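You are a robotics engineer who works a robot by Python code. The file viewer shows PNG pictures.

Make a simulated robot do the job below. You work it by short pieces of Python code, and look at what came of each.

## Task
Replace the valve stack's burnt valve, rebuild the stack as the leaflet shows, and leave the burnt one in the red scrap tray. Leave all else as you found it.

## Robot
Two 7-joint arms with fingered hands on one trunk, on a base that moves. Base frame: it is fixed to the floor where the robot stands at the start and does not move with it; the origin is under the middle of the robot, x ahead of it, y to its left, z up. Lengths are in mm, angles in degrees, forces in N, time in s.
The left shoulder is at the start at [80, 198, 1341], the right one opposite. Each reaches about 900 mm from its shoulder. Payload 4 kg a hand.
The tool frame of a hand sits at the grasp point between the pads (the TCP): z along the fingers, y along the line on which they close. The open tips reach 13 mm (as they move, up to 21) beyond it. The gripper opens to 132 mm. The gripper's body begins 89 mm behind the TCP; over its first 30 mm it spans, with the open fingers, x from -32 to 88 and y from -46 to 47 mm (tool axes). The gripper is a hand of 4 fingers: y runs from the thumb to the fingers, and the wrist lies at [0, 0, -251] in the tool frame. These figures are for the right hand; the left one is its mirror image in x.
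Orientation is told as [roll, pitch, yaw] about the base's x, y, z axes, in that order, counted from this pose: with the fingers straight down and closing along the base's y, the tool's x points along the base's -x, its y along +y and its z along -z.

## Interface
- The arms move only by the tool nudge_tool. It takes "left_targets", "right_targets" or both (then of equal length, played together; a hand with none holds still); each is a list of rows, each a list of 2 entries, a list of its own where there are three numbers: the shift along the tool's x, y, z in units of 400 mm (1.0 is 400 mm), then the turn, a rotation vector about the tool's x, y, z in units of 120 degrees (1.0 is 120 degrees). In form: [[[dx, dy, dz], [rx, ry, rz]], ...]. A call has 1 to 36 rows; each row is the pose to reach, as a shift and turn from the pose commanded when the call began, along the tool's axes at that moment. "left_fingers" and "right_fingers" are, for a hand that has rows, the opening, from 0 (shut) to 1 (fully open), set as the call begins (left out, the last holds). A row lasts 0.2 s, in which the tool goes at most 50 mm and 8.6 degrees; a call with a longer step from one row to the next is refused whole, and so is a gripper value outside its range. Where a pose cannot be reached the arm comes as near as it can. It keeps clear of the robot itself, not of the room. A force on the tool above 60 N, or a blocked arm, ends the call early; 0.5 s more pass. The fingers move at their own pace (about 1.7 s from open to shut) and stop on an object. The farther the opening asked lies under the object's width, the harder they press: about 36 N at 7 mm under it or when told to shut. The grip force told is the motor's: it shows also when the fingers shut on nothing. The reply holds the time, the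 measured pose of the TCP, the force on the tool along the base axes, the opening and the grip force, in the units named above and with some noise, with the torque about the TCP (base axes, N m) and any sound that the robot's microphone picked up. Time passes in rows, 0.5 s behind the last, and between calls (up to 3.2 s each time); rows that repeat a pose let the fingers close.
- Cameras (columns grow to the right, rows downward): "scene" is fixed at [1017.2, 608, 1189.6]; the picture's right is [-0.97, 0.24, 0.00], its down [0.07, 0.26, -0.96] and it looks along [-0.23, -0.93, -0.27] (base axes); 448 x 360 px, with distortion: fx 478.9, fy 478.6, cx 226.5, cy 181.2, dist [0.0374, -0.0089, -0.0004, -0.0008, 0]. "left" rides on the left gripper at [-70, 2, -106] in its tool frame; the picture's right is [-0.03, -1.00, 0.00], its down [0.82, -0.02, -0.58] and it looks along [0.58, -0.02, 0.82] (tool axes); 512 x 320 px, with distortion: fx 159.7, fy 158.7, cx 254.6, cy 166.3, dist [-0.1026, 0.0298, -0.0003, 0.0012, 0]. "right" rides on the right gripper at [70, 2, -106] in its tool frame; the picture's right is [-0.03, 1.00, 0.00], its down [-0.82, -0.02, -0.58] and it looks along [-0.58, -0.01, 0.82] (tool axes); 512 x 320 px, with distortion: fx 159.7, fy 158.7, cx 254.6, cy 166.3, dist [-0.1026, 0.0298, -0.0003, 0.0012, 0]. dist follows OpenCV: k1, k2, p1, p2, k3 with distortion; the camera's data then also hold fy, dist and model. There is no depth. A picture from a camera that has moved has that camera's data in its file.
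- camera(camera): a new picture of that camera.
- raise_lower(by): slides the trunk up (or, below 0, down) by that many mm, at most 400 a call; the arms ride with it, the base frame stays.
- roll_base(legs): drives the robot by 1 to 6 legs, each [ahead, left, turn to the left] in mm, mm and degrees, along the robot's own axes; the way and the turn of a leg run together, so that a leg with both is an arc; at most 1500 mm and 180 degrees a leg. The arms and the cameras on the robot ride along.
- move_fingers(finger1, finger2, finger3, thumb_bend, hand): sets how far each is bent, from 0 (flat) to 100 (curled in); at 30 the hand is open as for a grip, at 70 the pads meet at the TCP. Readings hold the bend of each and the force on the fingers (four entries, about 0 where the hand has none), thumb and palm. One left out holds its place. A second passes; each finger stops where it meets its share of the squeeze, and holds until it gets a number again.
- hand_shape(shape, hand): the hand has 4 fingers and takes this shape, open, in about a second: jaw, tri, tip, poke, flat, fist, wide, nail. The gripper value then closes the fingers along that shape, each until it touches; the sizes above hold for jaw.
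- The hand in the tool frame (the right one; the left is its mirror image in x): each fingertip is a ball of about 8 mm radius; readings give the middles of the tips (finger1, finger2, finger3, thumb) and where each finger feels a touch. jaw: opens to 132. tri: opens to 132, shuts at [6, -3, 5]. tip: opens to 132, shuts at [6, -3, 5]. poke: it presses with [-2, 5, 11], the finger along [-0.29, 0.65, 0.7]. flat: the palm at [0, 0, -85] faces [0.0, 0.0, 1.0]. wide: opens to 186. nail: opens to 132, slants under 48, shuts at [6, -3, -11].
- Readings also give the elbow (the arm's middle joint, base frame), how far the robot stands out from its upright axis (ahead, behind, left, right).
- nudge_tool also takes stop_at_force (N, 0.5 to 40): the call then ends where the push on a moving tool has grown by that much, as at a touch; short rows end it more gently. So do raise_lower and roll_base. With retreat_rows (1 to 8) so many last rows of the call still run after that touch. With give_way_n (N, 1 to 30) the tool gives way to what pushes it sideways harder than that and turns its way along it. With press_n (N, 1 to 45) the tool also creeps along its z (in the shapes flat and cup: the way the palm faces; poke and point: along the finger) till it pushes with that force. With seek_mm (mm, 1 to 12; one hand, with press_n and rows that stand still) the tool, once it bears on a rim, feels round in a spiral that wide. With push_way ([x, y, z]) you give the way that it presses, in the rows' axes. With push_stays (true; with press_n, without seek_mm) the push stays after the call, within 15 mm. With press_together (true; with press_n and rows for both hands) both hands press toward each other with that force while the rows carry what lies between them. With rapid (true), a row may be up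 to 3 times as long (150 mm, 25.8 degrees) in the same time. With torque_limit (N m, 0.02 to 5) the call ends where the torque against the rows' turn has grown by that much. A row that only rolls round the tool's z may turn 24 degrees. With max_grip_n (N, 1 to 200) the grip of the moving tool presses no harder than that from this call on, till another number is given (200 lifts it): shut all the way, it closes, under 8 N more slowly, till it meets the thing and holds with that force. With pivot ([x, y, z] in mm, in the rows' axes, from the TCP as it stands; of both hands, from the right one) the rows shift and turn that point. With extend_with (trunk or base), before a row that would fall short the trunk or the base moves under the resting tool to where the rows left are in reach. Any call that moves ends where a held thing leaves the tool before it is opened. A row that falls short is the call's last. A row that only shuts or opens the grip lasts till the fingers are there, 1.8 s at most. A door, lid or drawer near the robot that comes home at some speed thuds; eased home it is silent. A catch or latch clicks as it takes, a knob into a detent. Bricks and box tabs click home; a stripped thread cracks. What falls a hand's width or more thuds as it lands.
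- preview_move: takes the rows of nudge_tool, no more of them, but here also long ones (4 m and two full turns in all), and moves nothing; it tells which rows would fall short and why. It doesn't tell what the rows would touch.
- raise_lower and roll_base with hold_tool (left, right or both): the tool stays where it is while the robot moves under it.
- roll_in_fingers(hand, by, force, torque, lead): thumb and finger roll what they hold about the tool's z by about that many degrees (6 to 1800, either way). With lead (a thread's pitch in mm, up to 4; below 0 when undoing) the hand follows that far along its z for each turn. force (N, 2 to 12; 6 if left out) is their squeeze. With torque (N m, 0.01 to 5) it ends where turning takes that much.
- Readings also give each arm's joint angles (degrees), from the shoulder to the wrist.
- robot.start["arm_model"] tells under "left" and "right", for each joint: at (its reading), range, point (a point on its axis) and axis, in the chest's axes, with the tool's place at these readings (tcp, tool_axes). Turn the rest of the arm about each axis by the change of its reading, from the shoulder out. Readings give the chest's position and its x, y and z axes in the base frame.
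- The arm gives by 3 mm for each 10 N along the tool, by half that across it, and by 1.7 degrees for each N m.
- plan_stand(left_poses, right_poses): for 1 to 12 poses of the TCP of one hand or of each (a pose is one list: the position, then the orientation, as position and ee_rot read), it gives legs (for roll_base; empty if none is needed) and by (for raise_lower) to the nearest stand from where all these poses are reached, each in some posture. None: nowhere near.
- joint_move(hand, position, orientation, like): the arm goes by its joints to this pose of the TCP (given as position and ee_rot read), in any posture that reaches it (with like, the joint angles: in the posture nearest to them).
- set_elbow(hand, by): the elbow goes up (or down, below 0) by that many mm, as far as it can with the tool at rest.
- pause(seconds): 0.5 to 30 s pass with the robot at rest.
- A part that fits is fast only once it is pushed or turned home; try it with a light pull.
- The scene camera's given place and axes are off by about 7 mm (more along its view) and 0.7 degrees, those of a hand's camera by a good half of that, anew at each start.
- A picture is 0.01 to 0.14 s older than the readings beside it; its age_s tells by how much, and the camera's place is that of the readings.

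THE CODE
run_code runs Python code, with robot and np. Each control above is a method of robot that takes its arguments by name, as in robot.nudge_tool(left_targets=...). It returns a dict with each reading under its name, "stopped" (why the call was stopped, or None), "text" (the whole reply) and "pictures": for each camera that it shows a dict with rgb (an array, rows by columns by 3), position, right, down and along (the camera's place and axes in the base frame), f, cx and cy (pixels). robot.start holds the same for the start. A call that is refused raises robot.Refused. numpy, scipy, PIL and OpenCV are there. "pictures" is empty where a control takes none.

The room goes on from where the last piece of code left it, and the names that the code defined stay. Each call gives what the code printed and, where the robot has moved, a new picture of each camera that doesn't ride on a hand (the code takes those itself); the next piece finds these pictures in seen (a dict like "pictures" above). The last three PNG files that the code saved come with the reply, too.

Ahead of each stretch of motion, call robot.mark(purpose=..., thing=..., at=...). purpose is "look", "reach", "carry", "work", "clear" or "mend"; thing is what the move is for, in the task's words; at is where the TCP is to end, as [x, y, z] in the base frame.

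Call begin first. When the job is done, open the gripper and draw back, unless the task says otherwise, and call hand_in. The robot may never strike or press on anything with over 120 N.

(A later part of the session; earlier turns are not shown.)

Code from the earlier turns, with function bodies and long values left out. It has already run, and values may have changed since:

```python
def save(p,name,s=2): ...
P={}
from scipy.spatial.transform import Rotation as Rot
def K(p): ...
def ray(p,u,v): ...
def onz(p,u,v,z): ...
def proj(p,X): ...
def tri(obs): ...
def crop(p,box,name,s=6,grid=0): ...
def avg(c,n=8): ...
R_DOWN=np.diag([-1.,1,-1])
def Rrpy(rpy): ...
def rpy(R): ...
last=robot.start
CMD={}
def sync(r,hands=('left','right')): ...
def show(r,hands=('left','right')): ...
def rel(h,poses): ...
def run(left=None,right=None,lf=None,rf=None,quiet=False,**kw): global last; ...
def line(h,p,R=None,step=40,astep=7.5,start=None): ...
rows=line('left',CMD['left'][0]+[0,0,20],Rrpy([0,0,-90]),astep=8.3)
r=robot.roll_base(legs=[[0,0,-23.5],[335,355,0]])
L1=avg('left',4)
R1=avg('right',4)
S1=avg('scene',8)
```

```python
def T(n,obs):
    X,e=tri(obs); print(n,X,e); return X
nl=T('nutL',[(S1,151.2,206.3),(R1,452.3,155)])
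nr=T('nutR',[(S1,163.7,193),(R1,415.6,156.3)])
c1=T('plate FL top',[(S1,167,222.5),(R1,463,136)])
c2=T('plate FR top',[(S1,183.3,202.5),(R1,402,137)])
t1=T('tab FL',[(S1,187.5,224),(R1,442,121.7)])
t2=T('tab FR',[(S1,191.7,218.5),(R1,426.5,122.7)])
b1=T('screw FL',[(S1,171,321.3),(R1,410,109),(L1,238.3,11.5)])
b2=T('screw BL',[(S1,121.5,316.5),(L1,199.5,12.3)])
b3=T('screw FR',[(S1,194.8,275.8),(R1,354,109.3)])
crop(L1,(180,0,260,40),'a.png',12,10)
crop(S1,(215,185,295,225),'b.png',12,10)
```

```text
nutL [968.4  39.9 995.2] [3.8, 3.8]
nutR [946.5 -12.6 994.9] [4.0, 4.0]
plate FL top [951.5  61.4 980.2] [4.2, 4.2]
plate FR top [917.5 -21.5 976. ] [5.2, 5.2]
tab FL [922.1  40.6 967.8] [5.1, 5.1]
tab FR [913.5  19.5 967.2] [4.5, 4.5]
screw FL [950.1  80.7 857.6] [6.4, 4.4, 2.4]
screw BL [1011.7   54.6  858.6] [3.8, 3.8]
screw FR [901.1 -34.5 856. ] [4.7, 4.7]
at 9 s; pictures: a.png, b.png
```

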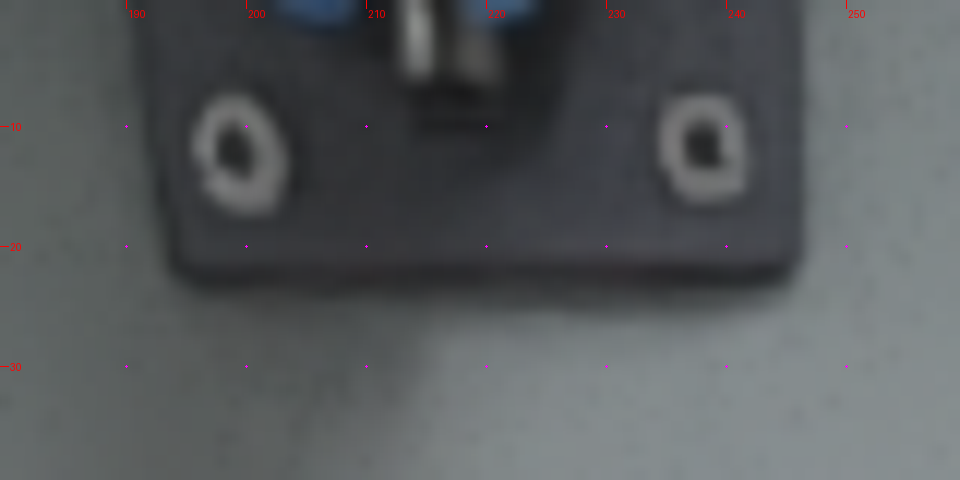

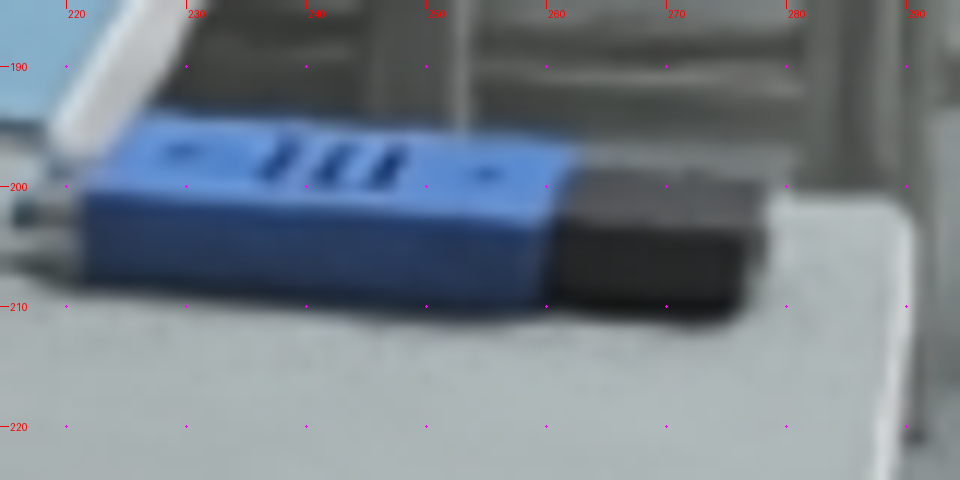

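```python
robot.mark(purpose='reach',thing='right thumb nut',at=[946,-13,1000])
r=robot.hand_shape(shape='tip',hand='right'); print(r['text'])
R2=avg('right',3); save(R2,'r.png',2)
crop(S1,(30,20,280,200),'a.png',5,10)
```

```text
t: 9.9
left_position: [975.5, 219.0, 1102.6]
left_ee_rot: [0.1, 0.1, -114.1]
left_contact_force: [-0.5, -0.6, 0.5]
left_ft_torque: [-0.01, -0.01, 0.01]
left_width: 131.9
left_finger_force: 0.2
left_shape: jaw
left_bend: [30.0, 30.0, 30.0, 30.0]
left_finger forces: [0.0, 0.1, 0.0, 0.0, 0.1, 0.0]
left_fingertips: [[-18.2, 73.6, 5.9], [18.8, 74.8, 5.5], [18.4, -74.1, 5.4], [-18.3, -74.1, 5.1]]
left_joint angles: [7.0, -25.2, 91.0, 52.6, 75.2, -165.0, 68.1]
left_elbow: [700.1, 305.3, 1237.8]
right_position: [789.5, -215.7, 1083.6]
right_ee_rot: [0.0, 0.1, -24.2]
right_contact_force: [-0.8, 0.3, -0.7]
right_ft_torque: [-0.01, -0.02, 0.0]
right_width: 132.1
right_finger_force: 0.0
right_shape: tip
right_bend: [30.0, 30.0, 30.0, 30.0]
right_finger forces: [0.1, 0.0, 0.0, 0.0, 0.0, 0.1]
right_fingertips: [[17.9, 74.2, 4.9], [-17.9, 74.5, 5.2], [-17.7, -73.7, 4.6], [18.0, -73.3, 5.1]]
right_joint angles: [4.6, -21.4, 82.8, 56.7, 105.7, 164.0, 11.1]
right_elbow: [540.8, -77.6, 1223.5]
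trunk travel left (down, up): [-838.0, 2.0]
robot x, y, heading: [457.1, 183.4, -24.2]
stands out: [545.0, 275.0, 299.0, 311.0]
chest position: [455.5, 184.3, 1427.8]
chest axes: [[0.9131, -0.4077, -0.0018], [0.4077, 0.9131, 0.0], [0.0017, -0.0007, 1.0]]
at 10 s; pictures: scene, r.png, a.png
```

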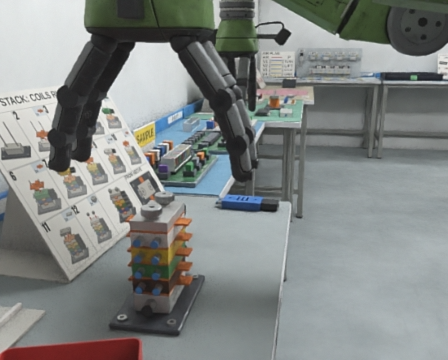

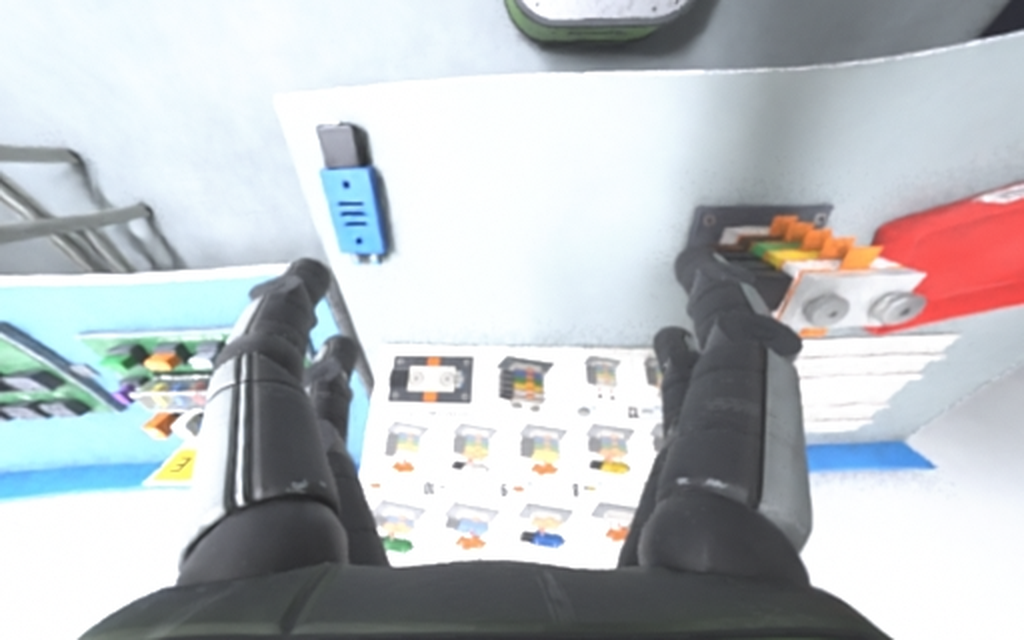

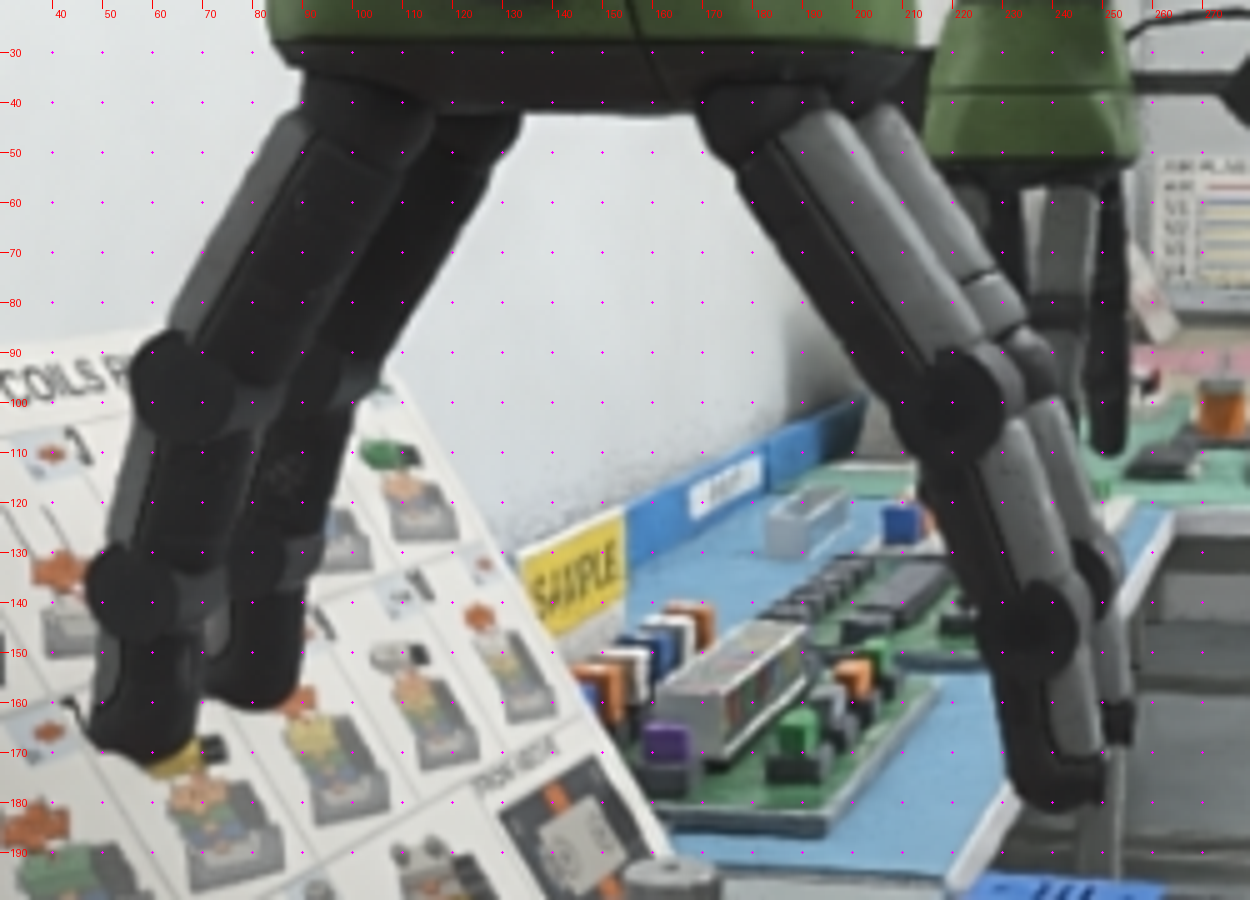

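```python
TH=-23.0; ORG=np.array([957.5,13.6,0])
def Rz(d): return Rot.from_euler('z',d,degrees=True).as_matrix()
def W(a,l,z): return ORG+Rz(TH)@np.array([a,l,z],float)
def Tb(X): return (np.array(X,float)-ORG)@Rz(TH)
def Y(yaw): return Rrpy([0,0,TH+yaw])
ps=[robot.camera(camera='right') for i in range(4)]
print(ps[0].keys()); print([q['pictures']['right']['position'] for q in ps])
print(Tb(CMD['right'][0]),Tb(CMD['left'][0]))
rows=line('right',W(-10,-110,1045),Y(90),astep=8.2)
print(robot.preview_move(right_targets=rel('right',rows))['text'])
r=run(right=rows,rf=0.33)
print(r['right_fingertips'],r['right_bend'],r['right_joint angles'])
R3=avg('right',4); S3=avg('scene',4); save(R3,'r.png',3); save(S3,'s.png',3)
```

```text
dict_keys(['stopped', 'text', 'taken', 'pictures'])
[array([ 726.9, -186.9, 1189.5]), array([ 726.9, -186.9, 1189.5]), array([ 726.9, -186.9, 1189.5]), array([ 726.9, -186.9, 1189.5])]
[ -63.1 -276.7 1083.4] [ -63.5  198.2 1103.1]
every row is in reach
right fingertips at the last pose, as now bent (base frame): [[828.0, -70.0, 1040.0], [842.0, -37.0, 1040.0], [978.0, -95.0, 1040.0], [964.0, -128.0, 1040.0]]
t 13.4 stopped None
  right p [903.1, -83.5, 1045.9] rot [0.1, -0.2, 67.2] F [0.2, -0.7, 0.4] T [0.03, 0.01, 0.02] w 43.1 g 0.0 ff [0.0, 0.0, 0.0, 0.0, 0.0, 0.0]
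[[18.0, 30.8, 4.4], [-18.0, 30.0, 4.4], [-18.4, -30.3, 5.1], [18.1, -30.2, 4.7]] [57.0, 57.0, 57.0, 57.0] [-17.2, -4.4, 72.9, 40.2, 127.0, 139.0, -37.2]
at 13 s; pictures: scene, r.png, s.png
```

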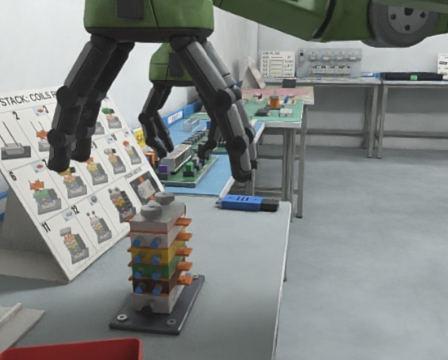

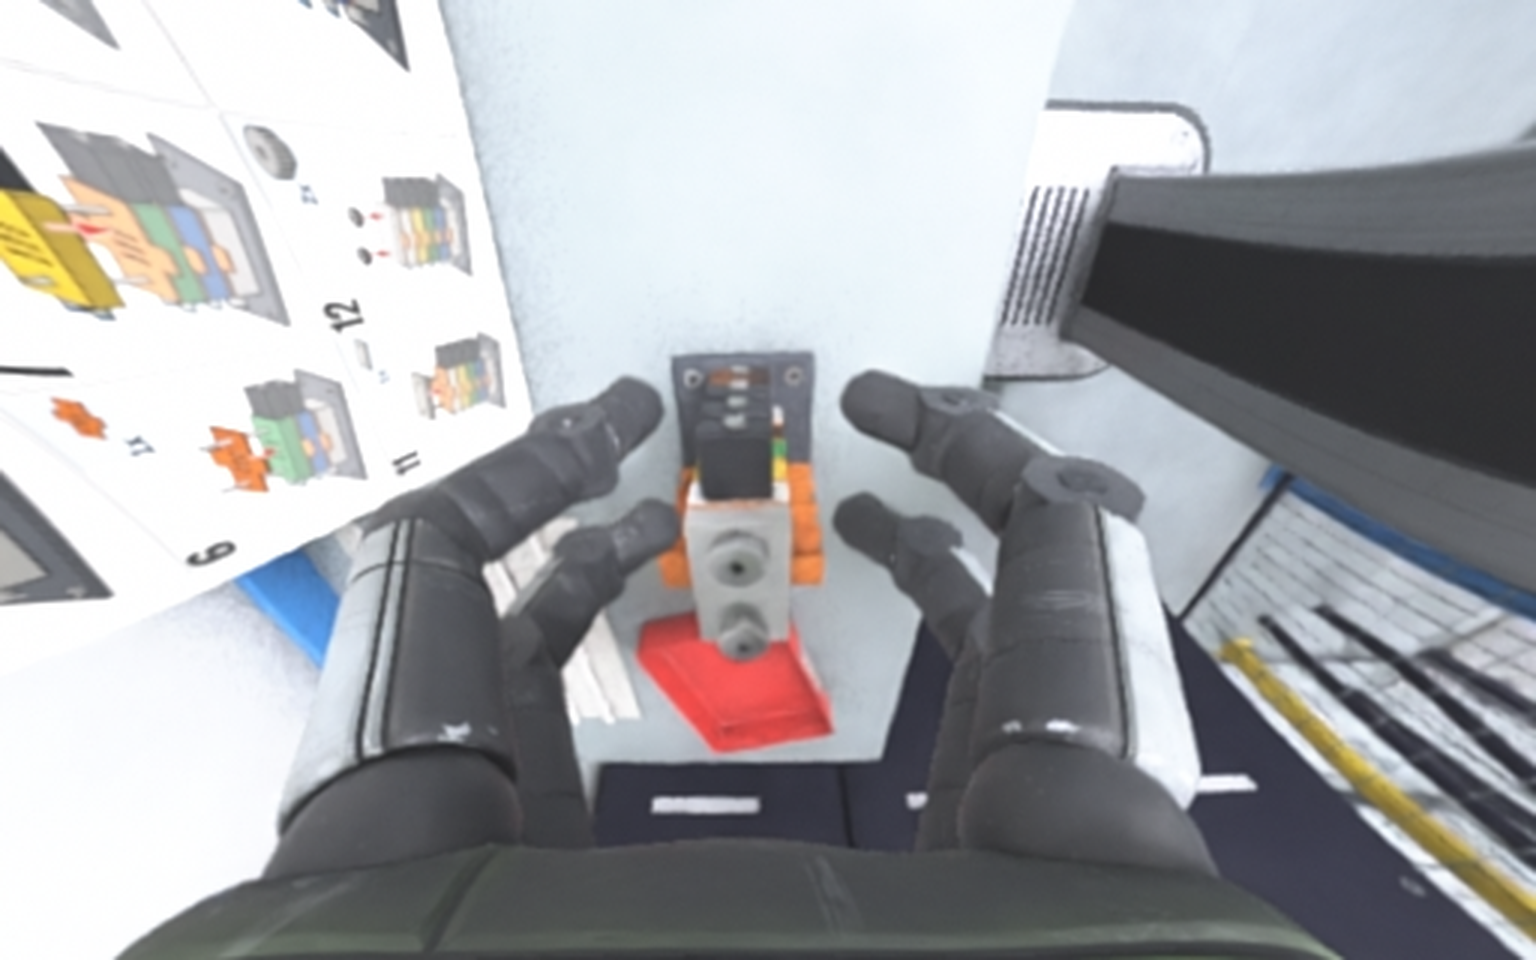

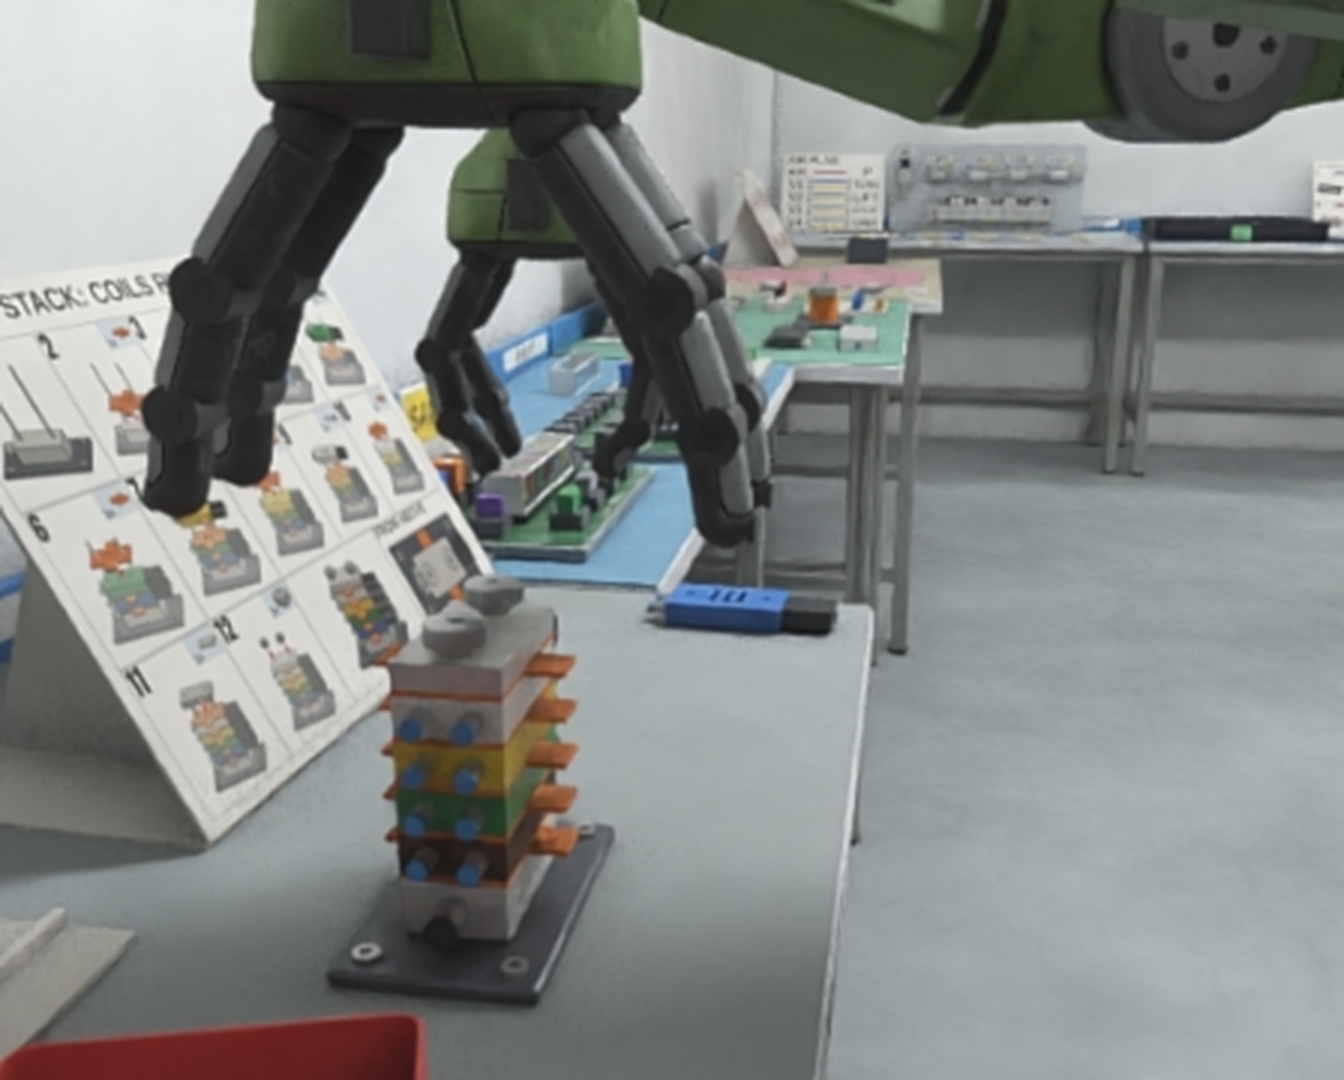

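```python
crop(R3,(205,110,295,230),'a.png',10,5)
print(proj(R3,[nl,nr,b1,b2,b3]))
p0,Rr=np.array(last['right_position']),Rrpy(last['right_ee_rot'])
print(proj(R3,[p0+Rr@np.array(t) for t in last['right_fingertips']]))
print(proj(S3,[p0+Rr@np.array(t) for t in last['right_fingertips']]))
p0,Rr=np.array(last['left_position']),Rrpy(last['left_ee_rot'])
print(proj(S3,[p0+Rr@np.array(t) for t in last['left_fingertips']]))
print(R3['position'],last['right_position'])
crop(R3,(190,110,320,200),'b.png',10,5)
crop(S3,(130,100,260,190),'c.png',10,5)
```

```text
[[248.9 216.4]
 [246.9 190.4]
 [264.9 176.3]
 [236.7 177.1]
 [266.  125.7]]
[[294.9 136.5]
 [289.2 174. ]
 [221.3 175.1]
 [214.5 138. ]]
[[210.9 147. ]
 [205.7 152. ]
 [165.1 151.2]
 [171.7 146. ]]
[[ 87.6 153.7]
 [ 65.7 162.8]
 [246.7 171. ]
 [252.6 159.8]]
[ 874.7 -146.9 1151.9] [903.1, -83.5, 1045.9]
at 13 s; pictures: a.png, b.png, c.png
```

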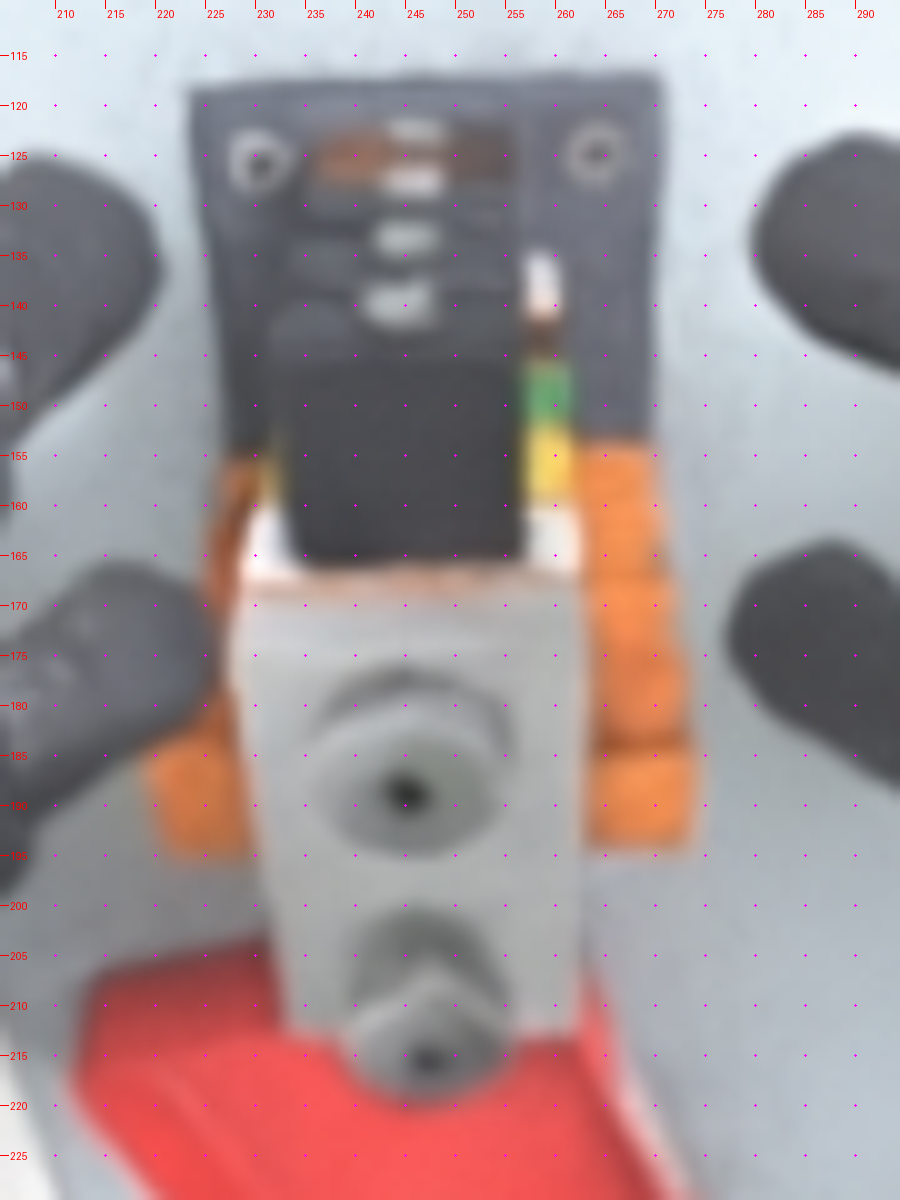

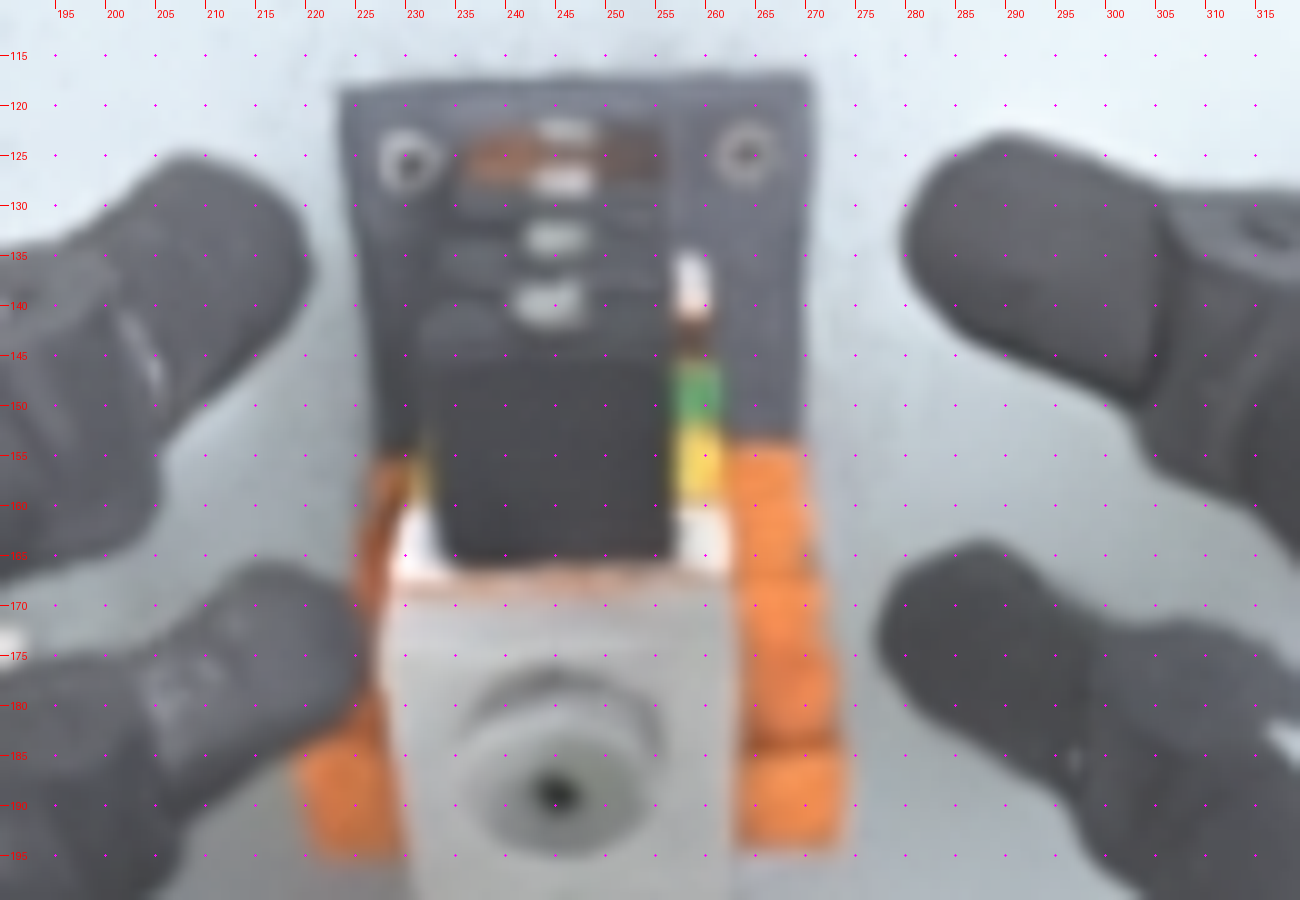

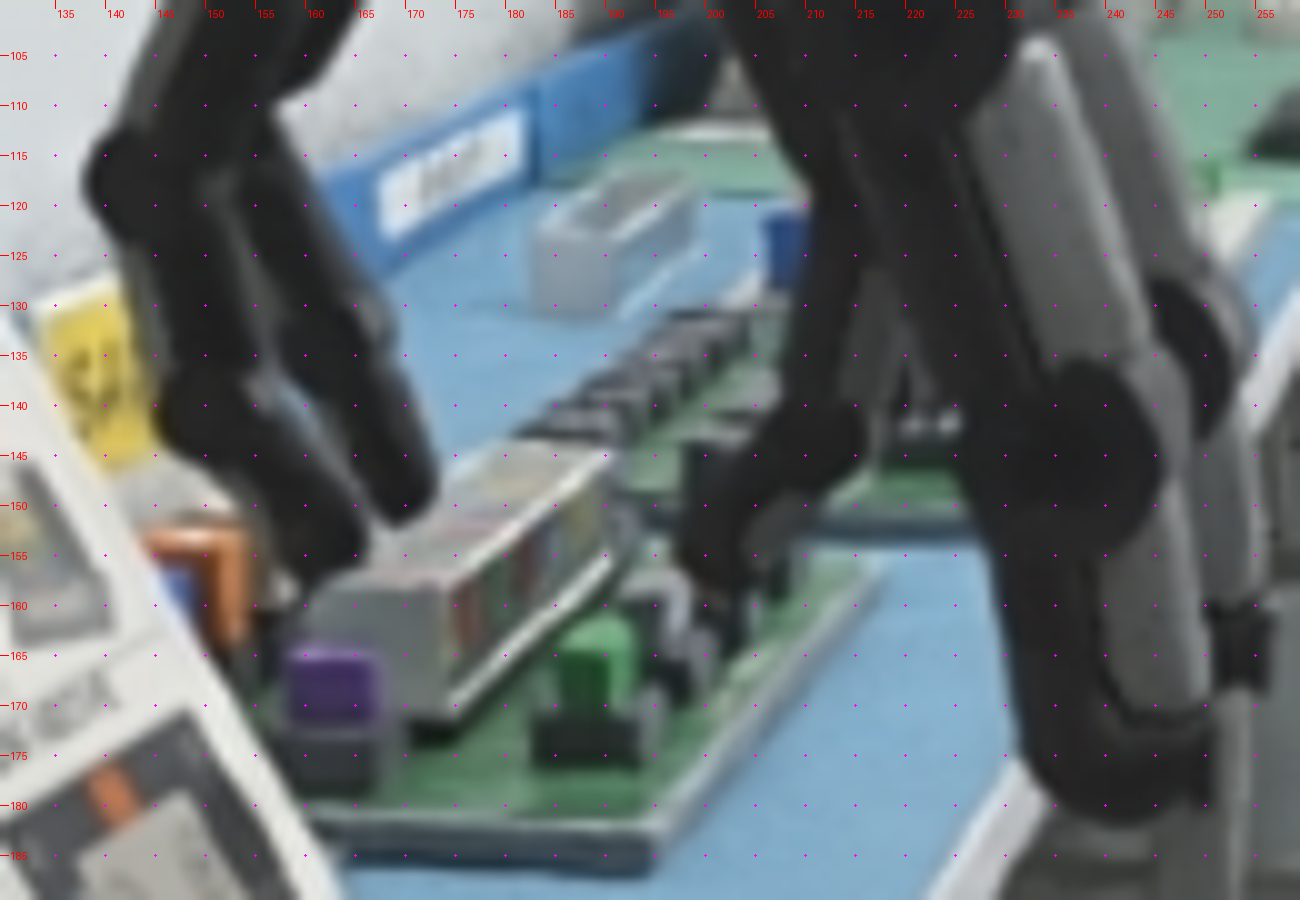

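```python
from scipy.optimize import least_squares
def Rc(p): return np.stack([p['right'],p['down'],p['along']],1)
def mount(p,r,h):
    R=Rrpy(r[h+'_ee_rot']); return R.T@(p['position']-np.array(r[h+'_position'])), R.T@Rc(p)
np.set_printoptions(precision=3)
print(mount(P['right'],robot.start,'right')); print(mount(R3,last,'right')); print(mount(P['left'],robot.start,'left'))
np.set_printoptions(precision=1)
MNT={'right':mount(R3,last,'right'),'left':mount(P['left'],robot.start,'left')}
def corr(p,c):
    q=dict(p); R=Rc(p); U,_,Vt=np.linalg.svd(R); R=U@Vt
    q['position']=np.array(p['position'])+R@c[:3]; R=R@Rot.from_rotvec(np.radians(c[3:])).as_matrix()
    q['right'],q['down'],q['along']=R.T; return q
def toolcam(h):
    q=dict(P[h]); q['position']=MNT[h][0]; q['right'],q['down'],q['along']=MNT[h][1].T; return q
def tips(r,h):
    p0,Rr=np.array(r[h+'_position']),Rrpy(r[h+'_ee_rot']); return [p0+Rr@np.array(t) for t in r[h+'_fingertips']]
PIC={'S':('scene',S1),'R1':('right',R1),'R3':('right',R3),'L1':('left',L1)}
OBS=[('S','nl',151.2,206.3),('R1','nl',452.3,155),('R3','nl',247.2,215.6),
('S','nr',163.7,193),('R1','nr',415.6,156.3),('R3','nr',245,189),
('S','sFL',171,321.3),('R1','sFL',410,109),('L1','sFL',238,11.8),
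('S','sBL',121.5,316.5),('L1','sBL',199,12.1),
('S','sFR',194.8,275.8),('R1','sFR',354,109.3),('R3','sFR',264.2,124.8),
('S','pFL',167,222.5),('R1','pFL',463,136),('R3','pFL',262.3,212.8),
('S','pBL',129.3,221),('R3','pBL',233,213),
('S','tFL',187.5,224),('R1','tFL',442,121.7),('R3','tFL',273.5,194.5),
('S','tFR',191.7,218.5),('R1','tFR',426.5,122.7),('R3','tFR',275,184.3),
('S','h1',255,199),('R1','h1',171.8,91.2),('S','h2',229.5,197),('R1','h2',178.6,119.9),
]
FIX=[]  # (cam, picture dict, 3D point, u, v, sigma)
for t,uv in zip(last['right_fingertips'],[(290.5,134.5),(286.5,173.5),(217.5,175),(209.5,136)]): FIX.append(('right',toolcam('right'),np.array(t),*uv,1.0))
tr=tips(last,'right'); tl=tips(last,'left')
for X,uv in [(tr[1],(201.7,153.5)),(tr[2],(161,152)),(tr[3],(168.5,147)),(tl[0],(80,152.5)),(tl[1],(59,162.5)),(tl[2],(240.5,171.5))]: FIX.append(('scene',S1,X,*uv,1.5))
CAL={}
def BA(verbose=True):
    names=sorted({o[1] for o in OBS}); pics=[k for k in PIC if PIC[k][0]!='scene']; cams=['scene','right','left']
    X0=[tri([(PIC[o[0]][1],o[2],o[3]) for o in OBS if o[1]==n])[0] for n in names]
    x0=np.concatenate([np.zeros(18+6*len(pics)),np.ravel(X0)])
    def unp(x):
        c={k:x[6*i:6*i+6] for i,k in enumerate(cams)}; d={k:x[18+6*i:24+6*i] for i,k in enumerate(pics)}
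        return c,d,dict(zip(names,x[18+6*len(pics):].reshape(-1,3)))
    def f(x):
        c,d,X=unp(x); res=[]
        Q={k:corr(p,c[cam]+(d[k] if k in d else 0)) for k,(cam,p) in PIC.items()}
        for o in OBS: res+=list((proj(Q[o[0]],X[o[1]])[0]-o[2:4])/(o[4] if len(o)>4 else .5))
        for cam,p,Xk,u,v,s in FIX: res+=list((proj(corr(p,c[cam]),Xk)[0]-[u,v])/s)
        res+=list(c['scene']/[4,4,7,.5,.5,.5])+list(c['right']/[2.5,2.5,3,.3,.3,.3])+list(c['left']/[2.5,2.5,3,.3,.3,.3])
        for k in d: res+=list(d[k]/[.6,.6,.6,.1,.1,.1])
        return np.array(res)
    s=least_squares(f,x0,loss='soft_l1',f_scale=2); c,d,X=unp(s.x); CAL.update(c)
    cov=np.linalg.inv(s.jac.T@s.jac); sd=unp(np.sqrt(np.diag(cov)))[2]
    if verbose:
        print('cost',s.cost,'n',len(s.fun)); 
        for k in c: print(k,np.round(c[k],2).tolist())
        for n in names: print(n,Tb(X[n]),sd[n])
        rr=s.fun[:2*len(OBS)].reshape(-1,2)
        print([(o[0],o[1],np.round(e,1).tolist()) for o,e in zip(OBS,rr) if np.abs(e).max()>1.8])
        print(s.fun[2*len(OBS):2*len(OBS)+2*len(FIX)])
    return X
LM=BA()
```

```text
(array([  69.802,    1.178, -106.   ]), array([[-0.024, -0.817, -0.577],
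       [ 1.   , -0.02 , -0.014],
       [ 0.   , -0.577,  0.817]]))
(array([  69.081,    1.798, -106.239]), array([[-0.024, -0.817, -0.576],
       [ 1.   , -0.019, -0.015],
       [ 0.002, -0.576,  0.817]]))
(array([ -69.697,    1.91 , -108.097]), array([[-0.024,  0.816,  0.577],
       [-1.   , -0.019, -0.015],
       [-0.001, -0.577,  0.817]]))
cost 8.231480931732062 n 114
scene [4.39, 1.1, 1.53, 0.19, 0.09, -0.08]
right [3.16, 0.56, 2.97, -0.15, 0.03, 0.38]
left [-1.04, -0.12, 0.36, -0.01, -0.06, -0.05]
h1 [ -88.6 -429.3  867.5] [1.5 2.6 3.2]
h2 [ -31.8 -432.6  868.2] [1.4 2.8 3.2]
nl [ -1.5  24.  997.1] [0.8 1.3 0.9]
nr [ -1.6 -32.2 997.1] [0.8 1.2 1. ]
pBL [ 23.   37.4 981.2] [0.9 1.6 1. ]
pFL [-25.2  37.6 982. ] [0.8 1.3 0.9]
sBL [ 31.8  58.4 860.5] [1.2 1.8 1.8]
sFL [-32.7  58.7 859.9] [1.1 1.3 1.4]
sFR [-34.4 -66.8 859.3] [1.  1.1 1.5]
tFL [-43.8   8.  969.8] [0.8 1.3 1. ]
tFR [-44.1 -14.5 969.5] [0.8 1.2 1. ]
[]
[ 0.9 -0.1 -0.2 -0.6 -0.5 -0.5 -0.4  0.5  0.1 -0.5  0.1 -0.1 -0.4 -0.2  0.9  0.8 -0.2  0.1 -0.1 -0.3]
at 13 s; pictures: none, as the robot has not moved
```

```python
robot.mark(purpose='reach',thing='right thumb nut',at=W(-1.6,-32.2,998).tolist())
def tcp_from_cam(p,h):
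    R=Rc(p)@MNT[h][1].T; return p['position']-R@np.array([70 if h=='right' else -70,2,-106.]),R
def cal(c,n=3):
    p=avg(c,n); return corr(p,CAL[c]),p
r=run(right=line('right',W(-1.6,-32.2,1022),Y(90),step=28),rf=0.2)
print(Tb(r['right_position']),r['right_fingertips'],r['right_joint angles'])
R4c,R4=cal('right',4)
print(Tb(tcp_from_cam(R4,'right')[0]),Tb(tcp_from_cam(R3,'right')[0]))
print({k:proj(R4c,LM[k])[0] for k in ['nl','nr','pFL','pBL','tFL','tFR','sFR']})
print(proj(R4c,tips(r,'right')))
crop(R4,(195,60,315,210),'a.png',8,5)
```

```text
t 14.6 stopped None
  right p [939.9, -15.0, 1021.2] rot [0.1, -0.1, 67.2] F [1.1, -0.1, -0.7] T [0.02, 0.0, -0.05] w 26.0 g 0.0 ff [0.1, 0.1, 0.0, 0.0, 0.0, 0.0]
[  -5.   -33.2 1021.2] [[17.9, 19.9, 5.6], [-17.9, 20.3, 4.3], [-17.4, -19.2, 4.4], [17.3, -21.5, 5.5]] [-25.6, 6.5, 59.6, 39.1, 131.2, 132.9, -24.5]
[  -5.5  -32.4 1021.5] [ -11.9 -109.7 1046.1]
{'nl': array([249.2, 190.4]), 'nr': array([246.4, 145.7]), 'pFL': array([269.2, 189.4]), 'pBL': array([230.4, 189.6]), 'tFL': array([284.8, 163.9]), 'tFR': array([286.6, 147.1]), 'sFR': array([270.6,  82.6])}
[[275.5 134.2]
 [274.3 173.2]
 [228.5 173.8]
 [220.  136.7]]
at 15 s; pictures: scene, a.png
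```

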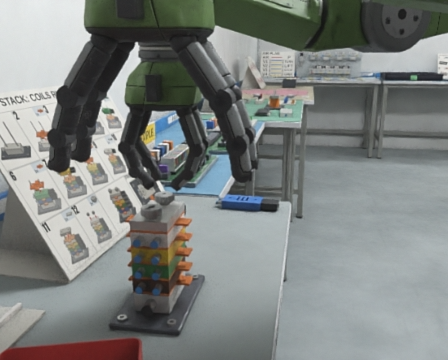

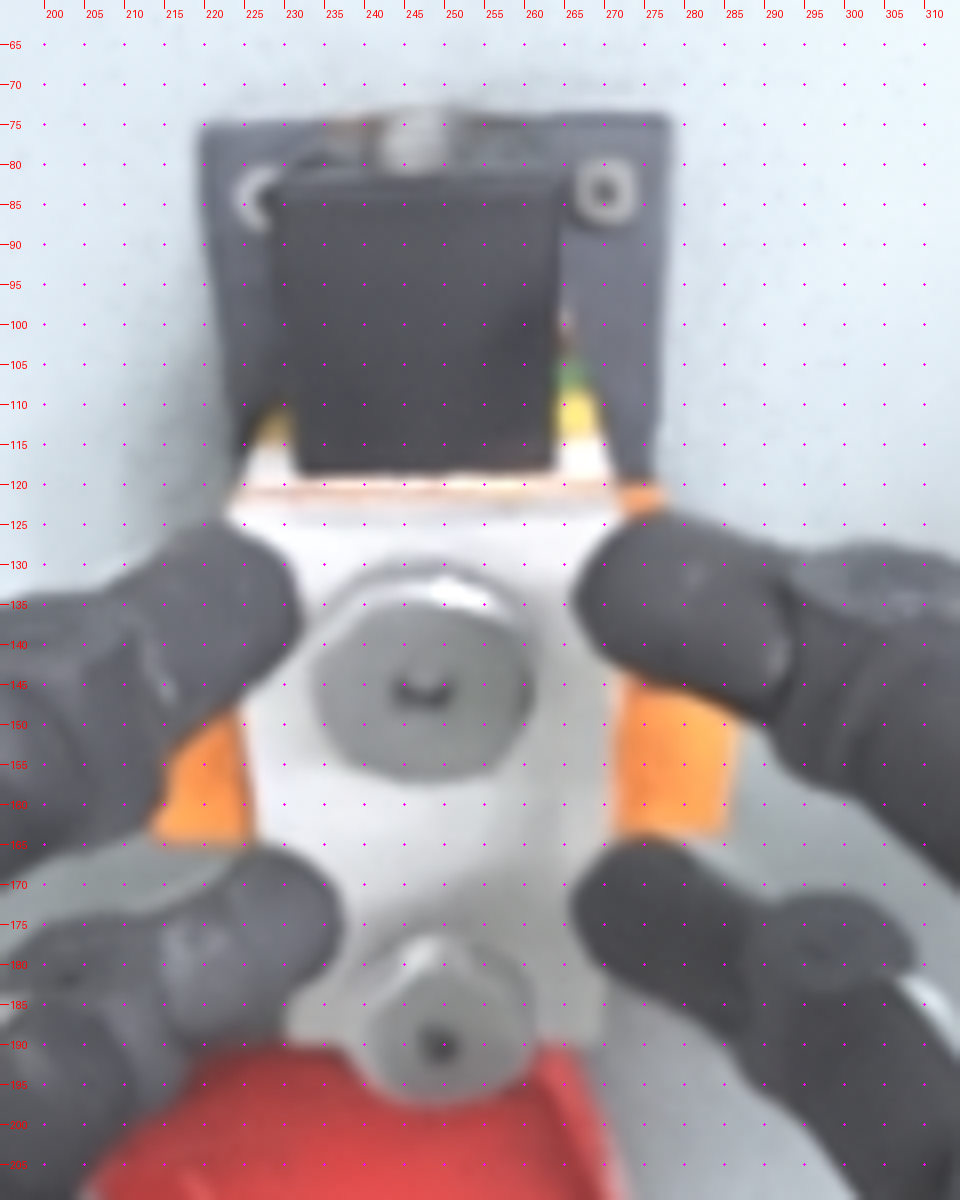

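```python
np.set_printoptions(precision=2)
for i in range(4):
    r=robot.pause(seconds=0.5); p=robot.camera(camera='right')['pictures']['right']
    pc,Rcam=tcp_from_cam(p,'right')
    print(Tb(r['right_position']),r['right_ee_rot'],Tb(pc),rpy(Rcam),r['right_contact_force'],r['robot x, y, heading'],r['chest position'],r['right_joint angles'])
last=r
```

```text
[  -4.49  -33.19 1021.8 ] [0.1, -0.2, 67.2] [  -4.71  -32.2  1022.98] [ 0.07 -0.32 67.12] [0.4, 0.6, 0.1] [457.1, 183.3, -24.2] [457.5, 185.0, 1430.8] [-25.6, 6.6, 59.5, 39.1, 131.2, 132.8, -24.5]
[  -4.63  -33.36 1021.9 ] [0.1, -0.2, 67.2] [  -4.95  -32.38 1023.1 ] [ 0.06 -0.33 67.13] [0.0, 0.0, 0.5] [457.1, 183.3, -24.2] [457.2, 184.9, 1430.8] [-25.6, 6.6, 59.5, 39.1, 131.2, 132.8, -24.5]
[  -4.72  -33.4  1021.9 ] [0.1, -0.2, 67.2] [  -4.92  -32.38 1023.2 ] [ 0.05 -0.33 67.12] [-0.5, -0.3, -0.4] [457.1, 183.3, -24.2] [457.1, 184.8, 1430.8] [-25.6, 6.6, 59.6, 39.1, 131.2, 132.8, -24.5]
[  -4.63  -33.36 1021.9 ] [0.1, -0.2, 67.2] [  -4.84  -32.35 1023.1 ] [ 0.05 -0.33 67.12] [-0.5, 1.1, -0.4] [457.1, 183.3, -24.2] [457.2, 184.9, 1430.8] [-25.6, 6.6, 59.5, 39.1, 131.2, 132.8, -24.5]
at 17 s; pictures: scene
```

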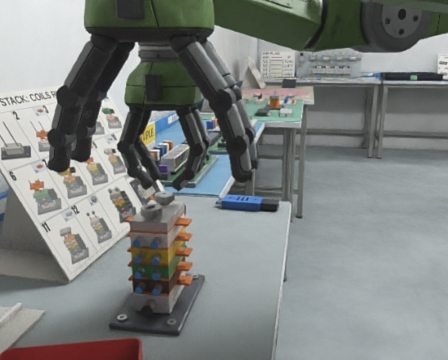

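```python
print(mount(p,r,'right'))
MNT['right']=mount(p,r,'right')
pl=robot.camera(camera='left')['pictures']['left']; MNT['left']=mount(pl,r,'left'); print(MNT['left'])
def tcp_from_cam(p,h):
    R=Rc(p)@MNT[h][1].T; U,_,Vt=np.linalg.svd(R); R=U@Vt
    return p['position']-R@MNT[h][0],R
def now(h):
    return tcp_from_cam(robot.camera(camera=h)['pictures'][h],h)
def rep(h):
    p,R=now(h); e=rpy(R); e[2]=(e[2]-TH+180)%360-180; return Tb(p),e
sync(r)
PIC['R4']=('right',R4)
OBS+=[('R4','nr',247.2,145.5),('R4','nl',249.4,190.4),('R4','pFL',270,190),('R4','pBL',230.3,190),('R4','tFL',284.8,164.3),('R4','tFR',287,148.5),('R4','sFR',270.3,83.2)]
FIX[:4]=[(f[0],toolcam('right'))+f[2:] for f in FIX[:4]]
LM=BA()
nr=Tb(LM['nr']); nl=Tb(LM['nl'])
```

```text
(array([  69.22,    2.39, -107.04]), array([[-0.03, -0.82, -0.58],
       [ 1.  , -0.02, -0.02],
       [ 0.  , -0.58,  0.82]]))
(array([ -68.86,    0.62, -107.02]), array([[-0.03,  0.82,  0.58],
       [-1.  , -0.02, -0.01],
       [ 0.  , -0.58,  0.82]]))
cost 11.648911613749142 n 134
scene [4.36, 0.89, 0.96, 0.13, 0.11, 0.02]
right [2.66, 0.07, 3.37, -0.12, 0.08, 0.44]
left [-1.13, 0.01, 0.48, -0.02, -0.07, -0.06]
h1 [ -88.88 -429.49  866.51] [1.39 2.5  3.11]
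h2 [ -32.07 -432.74  867.26] [1.35 2.69 3.05]
nl [ -1.36  23.57 996.69] [0.68 1.04 0.88]
nr [ -1.68 -32.8  996.8 ] [0.65 0.83 0.97]
pBL [ 23.29  37.11 980.87] [0.76 1.11 0.93]
pFL [-25.24  37.53 981.72] [0.67 1.05 0.89]
sBL [ 31.99  58.63 860.25] [1.09 1.71 1.77]
sFL [-32.53  58.89 859.51] [0.99 1.18 1.34]
sFR [-34.14 -66.61 858.67] [0.82 0.85 1.5 ]
tFL [-43.66   7.99 969.41] [0.65 0.96 0.97]
tFR [-44.05 -14.07 969.07] [0.63 0.91 0.99]
[]
[ 0.72 -0.23 -0.31 -0.79 -0.44 -0.62 -0.4   0.56  0.03 -0.7   0.05 -0.2  -0.44 -0.3   0.87  0.86 -0.13  0.21 -0.22 -0.39]
at 17 s; pictures: none, as the robot has not moved
```

```python
MNT['right']=(np.array([69.7,1.9,-106.2]),MNT['right'][1]); MNT['left']=(np.array([-69.7,1.9,-106.2]),MNT['left'][1])
FIX[:4]=[(f[0],toolcam('right'))+f[2:] for f in FIX[:4]]
LM=BA(False); nr=Tb(LM['nr']); nl=Tb(LM['nl']); print(nr,nl,CAL)
def csync(h): CMD[h]=now(h)
csync('right'); csync('left')
r=run(right=line('right',W(nr[0],nr[1],998),Y(90),step=9),rf=0.16,stop_at_force=5)
print(rep('right'),r['right_fingertips'])
R5c,R5=cal('right',3); crop(R5,(195,95,315,215),'a.png',8,5)
S5c,S5=cal('scene',3); crop(S5,(110,150,210,240),'b.png',10,5)
```

```text
[ -1.9  -32.26 997.26] [ -1.62  24.14 997.13] {'scene': array([ 4.59,  1.07,  1.17,  0.18,  0.09, -0.03]), 'right': array([ 3.03,  0.9 ,  3.02, -0.09,  0.1 ,  0.38]), 'left': array([-0.97,  0.1 ,  0.6 , -0.03, -0.06, -0.05])}
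t 18.1 stopped None
  right p [942.6, -13.5, 997.2] rot [-0.4, 0.3, 66.9] F [0.3, 0.1, -1.0] T [0.02, -0.01, -0.01] w 20.1 g 0.1 ff [0.1, 0.0, 0.0, 0.0, 0.0, 0.1]
(array([ -1.42, -33.13, 997.24]), array([-0.18,  0.22, 89.89])) [[18.7, 18.9, 4.8], [-18.3, 17.2, 4.6], [-17.5, -17.1, 6.2], [17.8, -19.1, 5.5]]
at 18 s; pictures: scene, a.png, b.png
```

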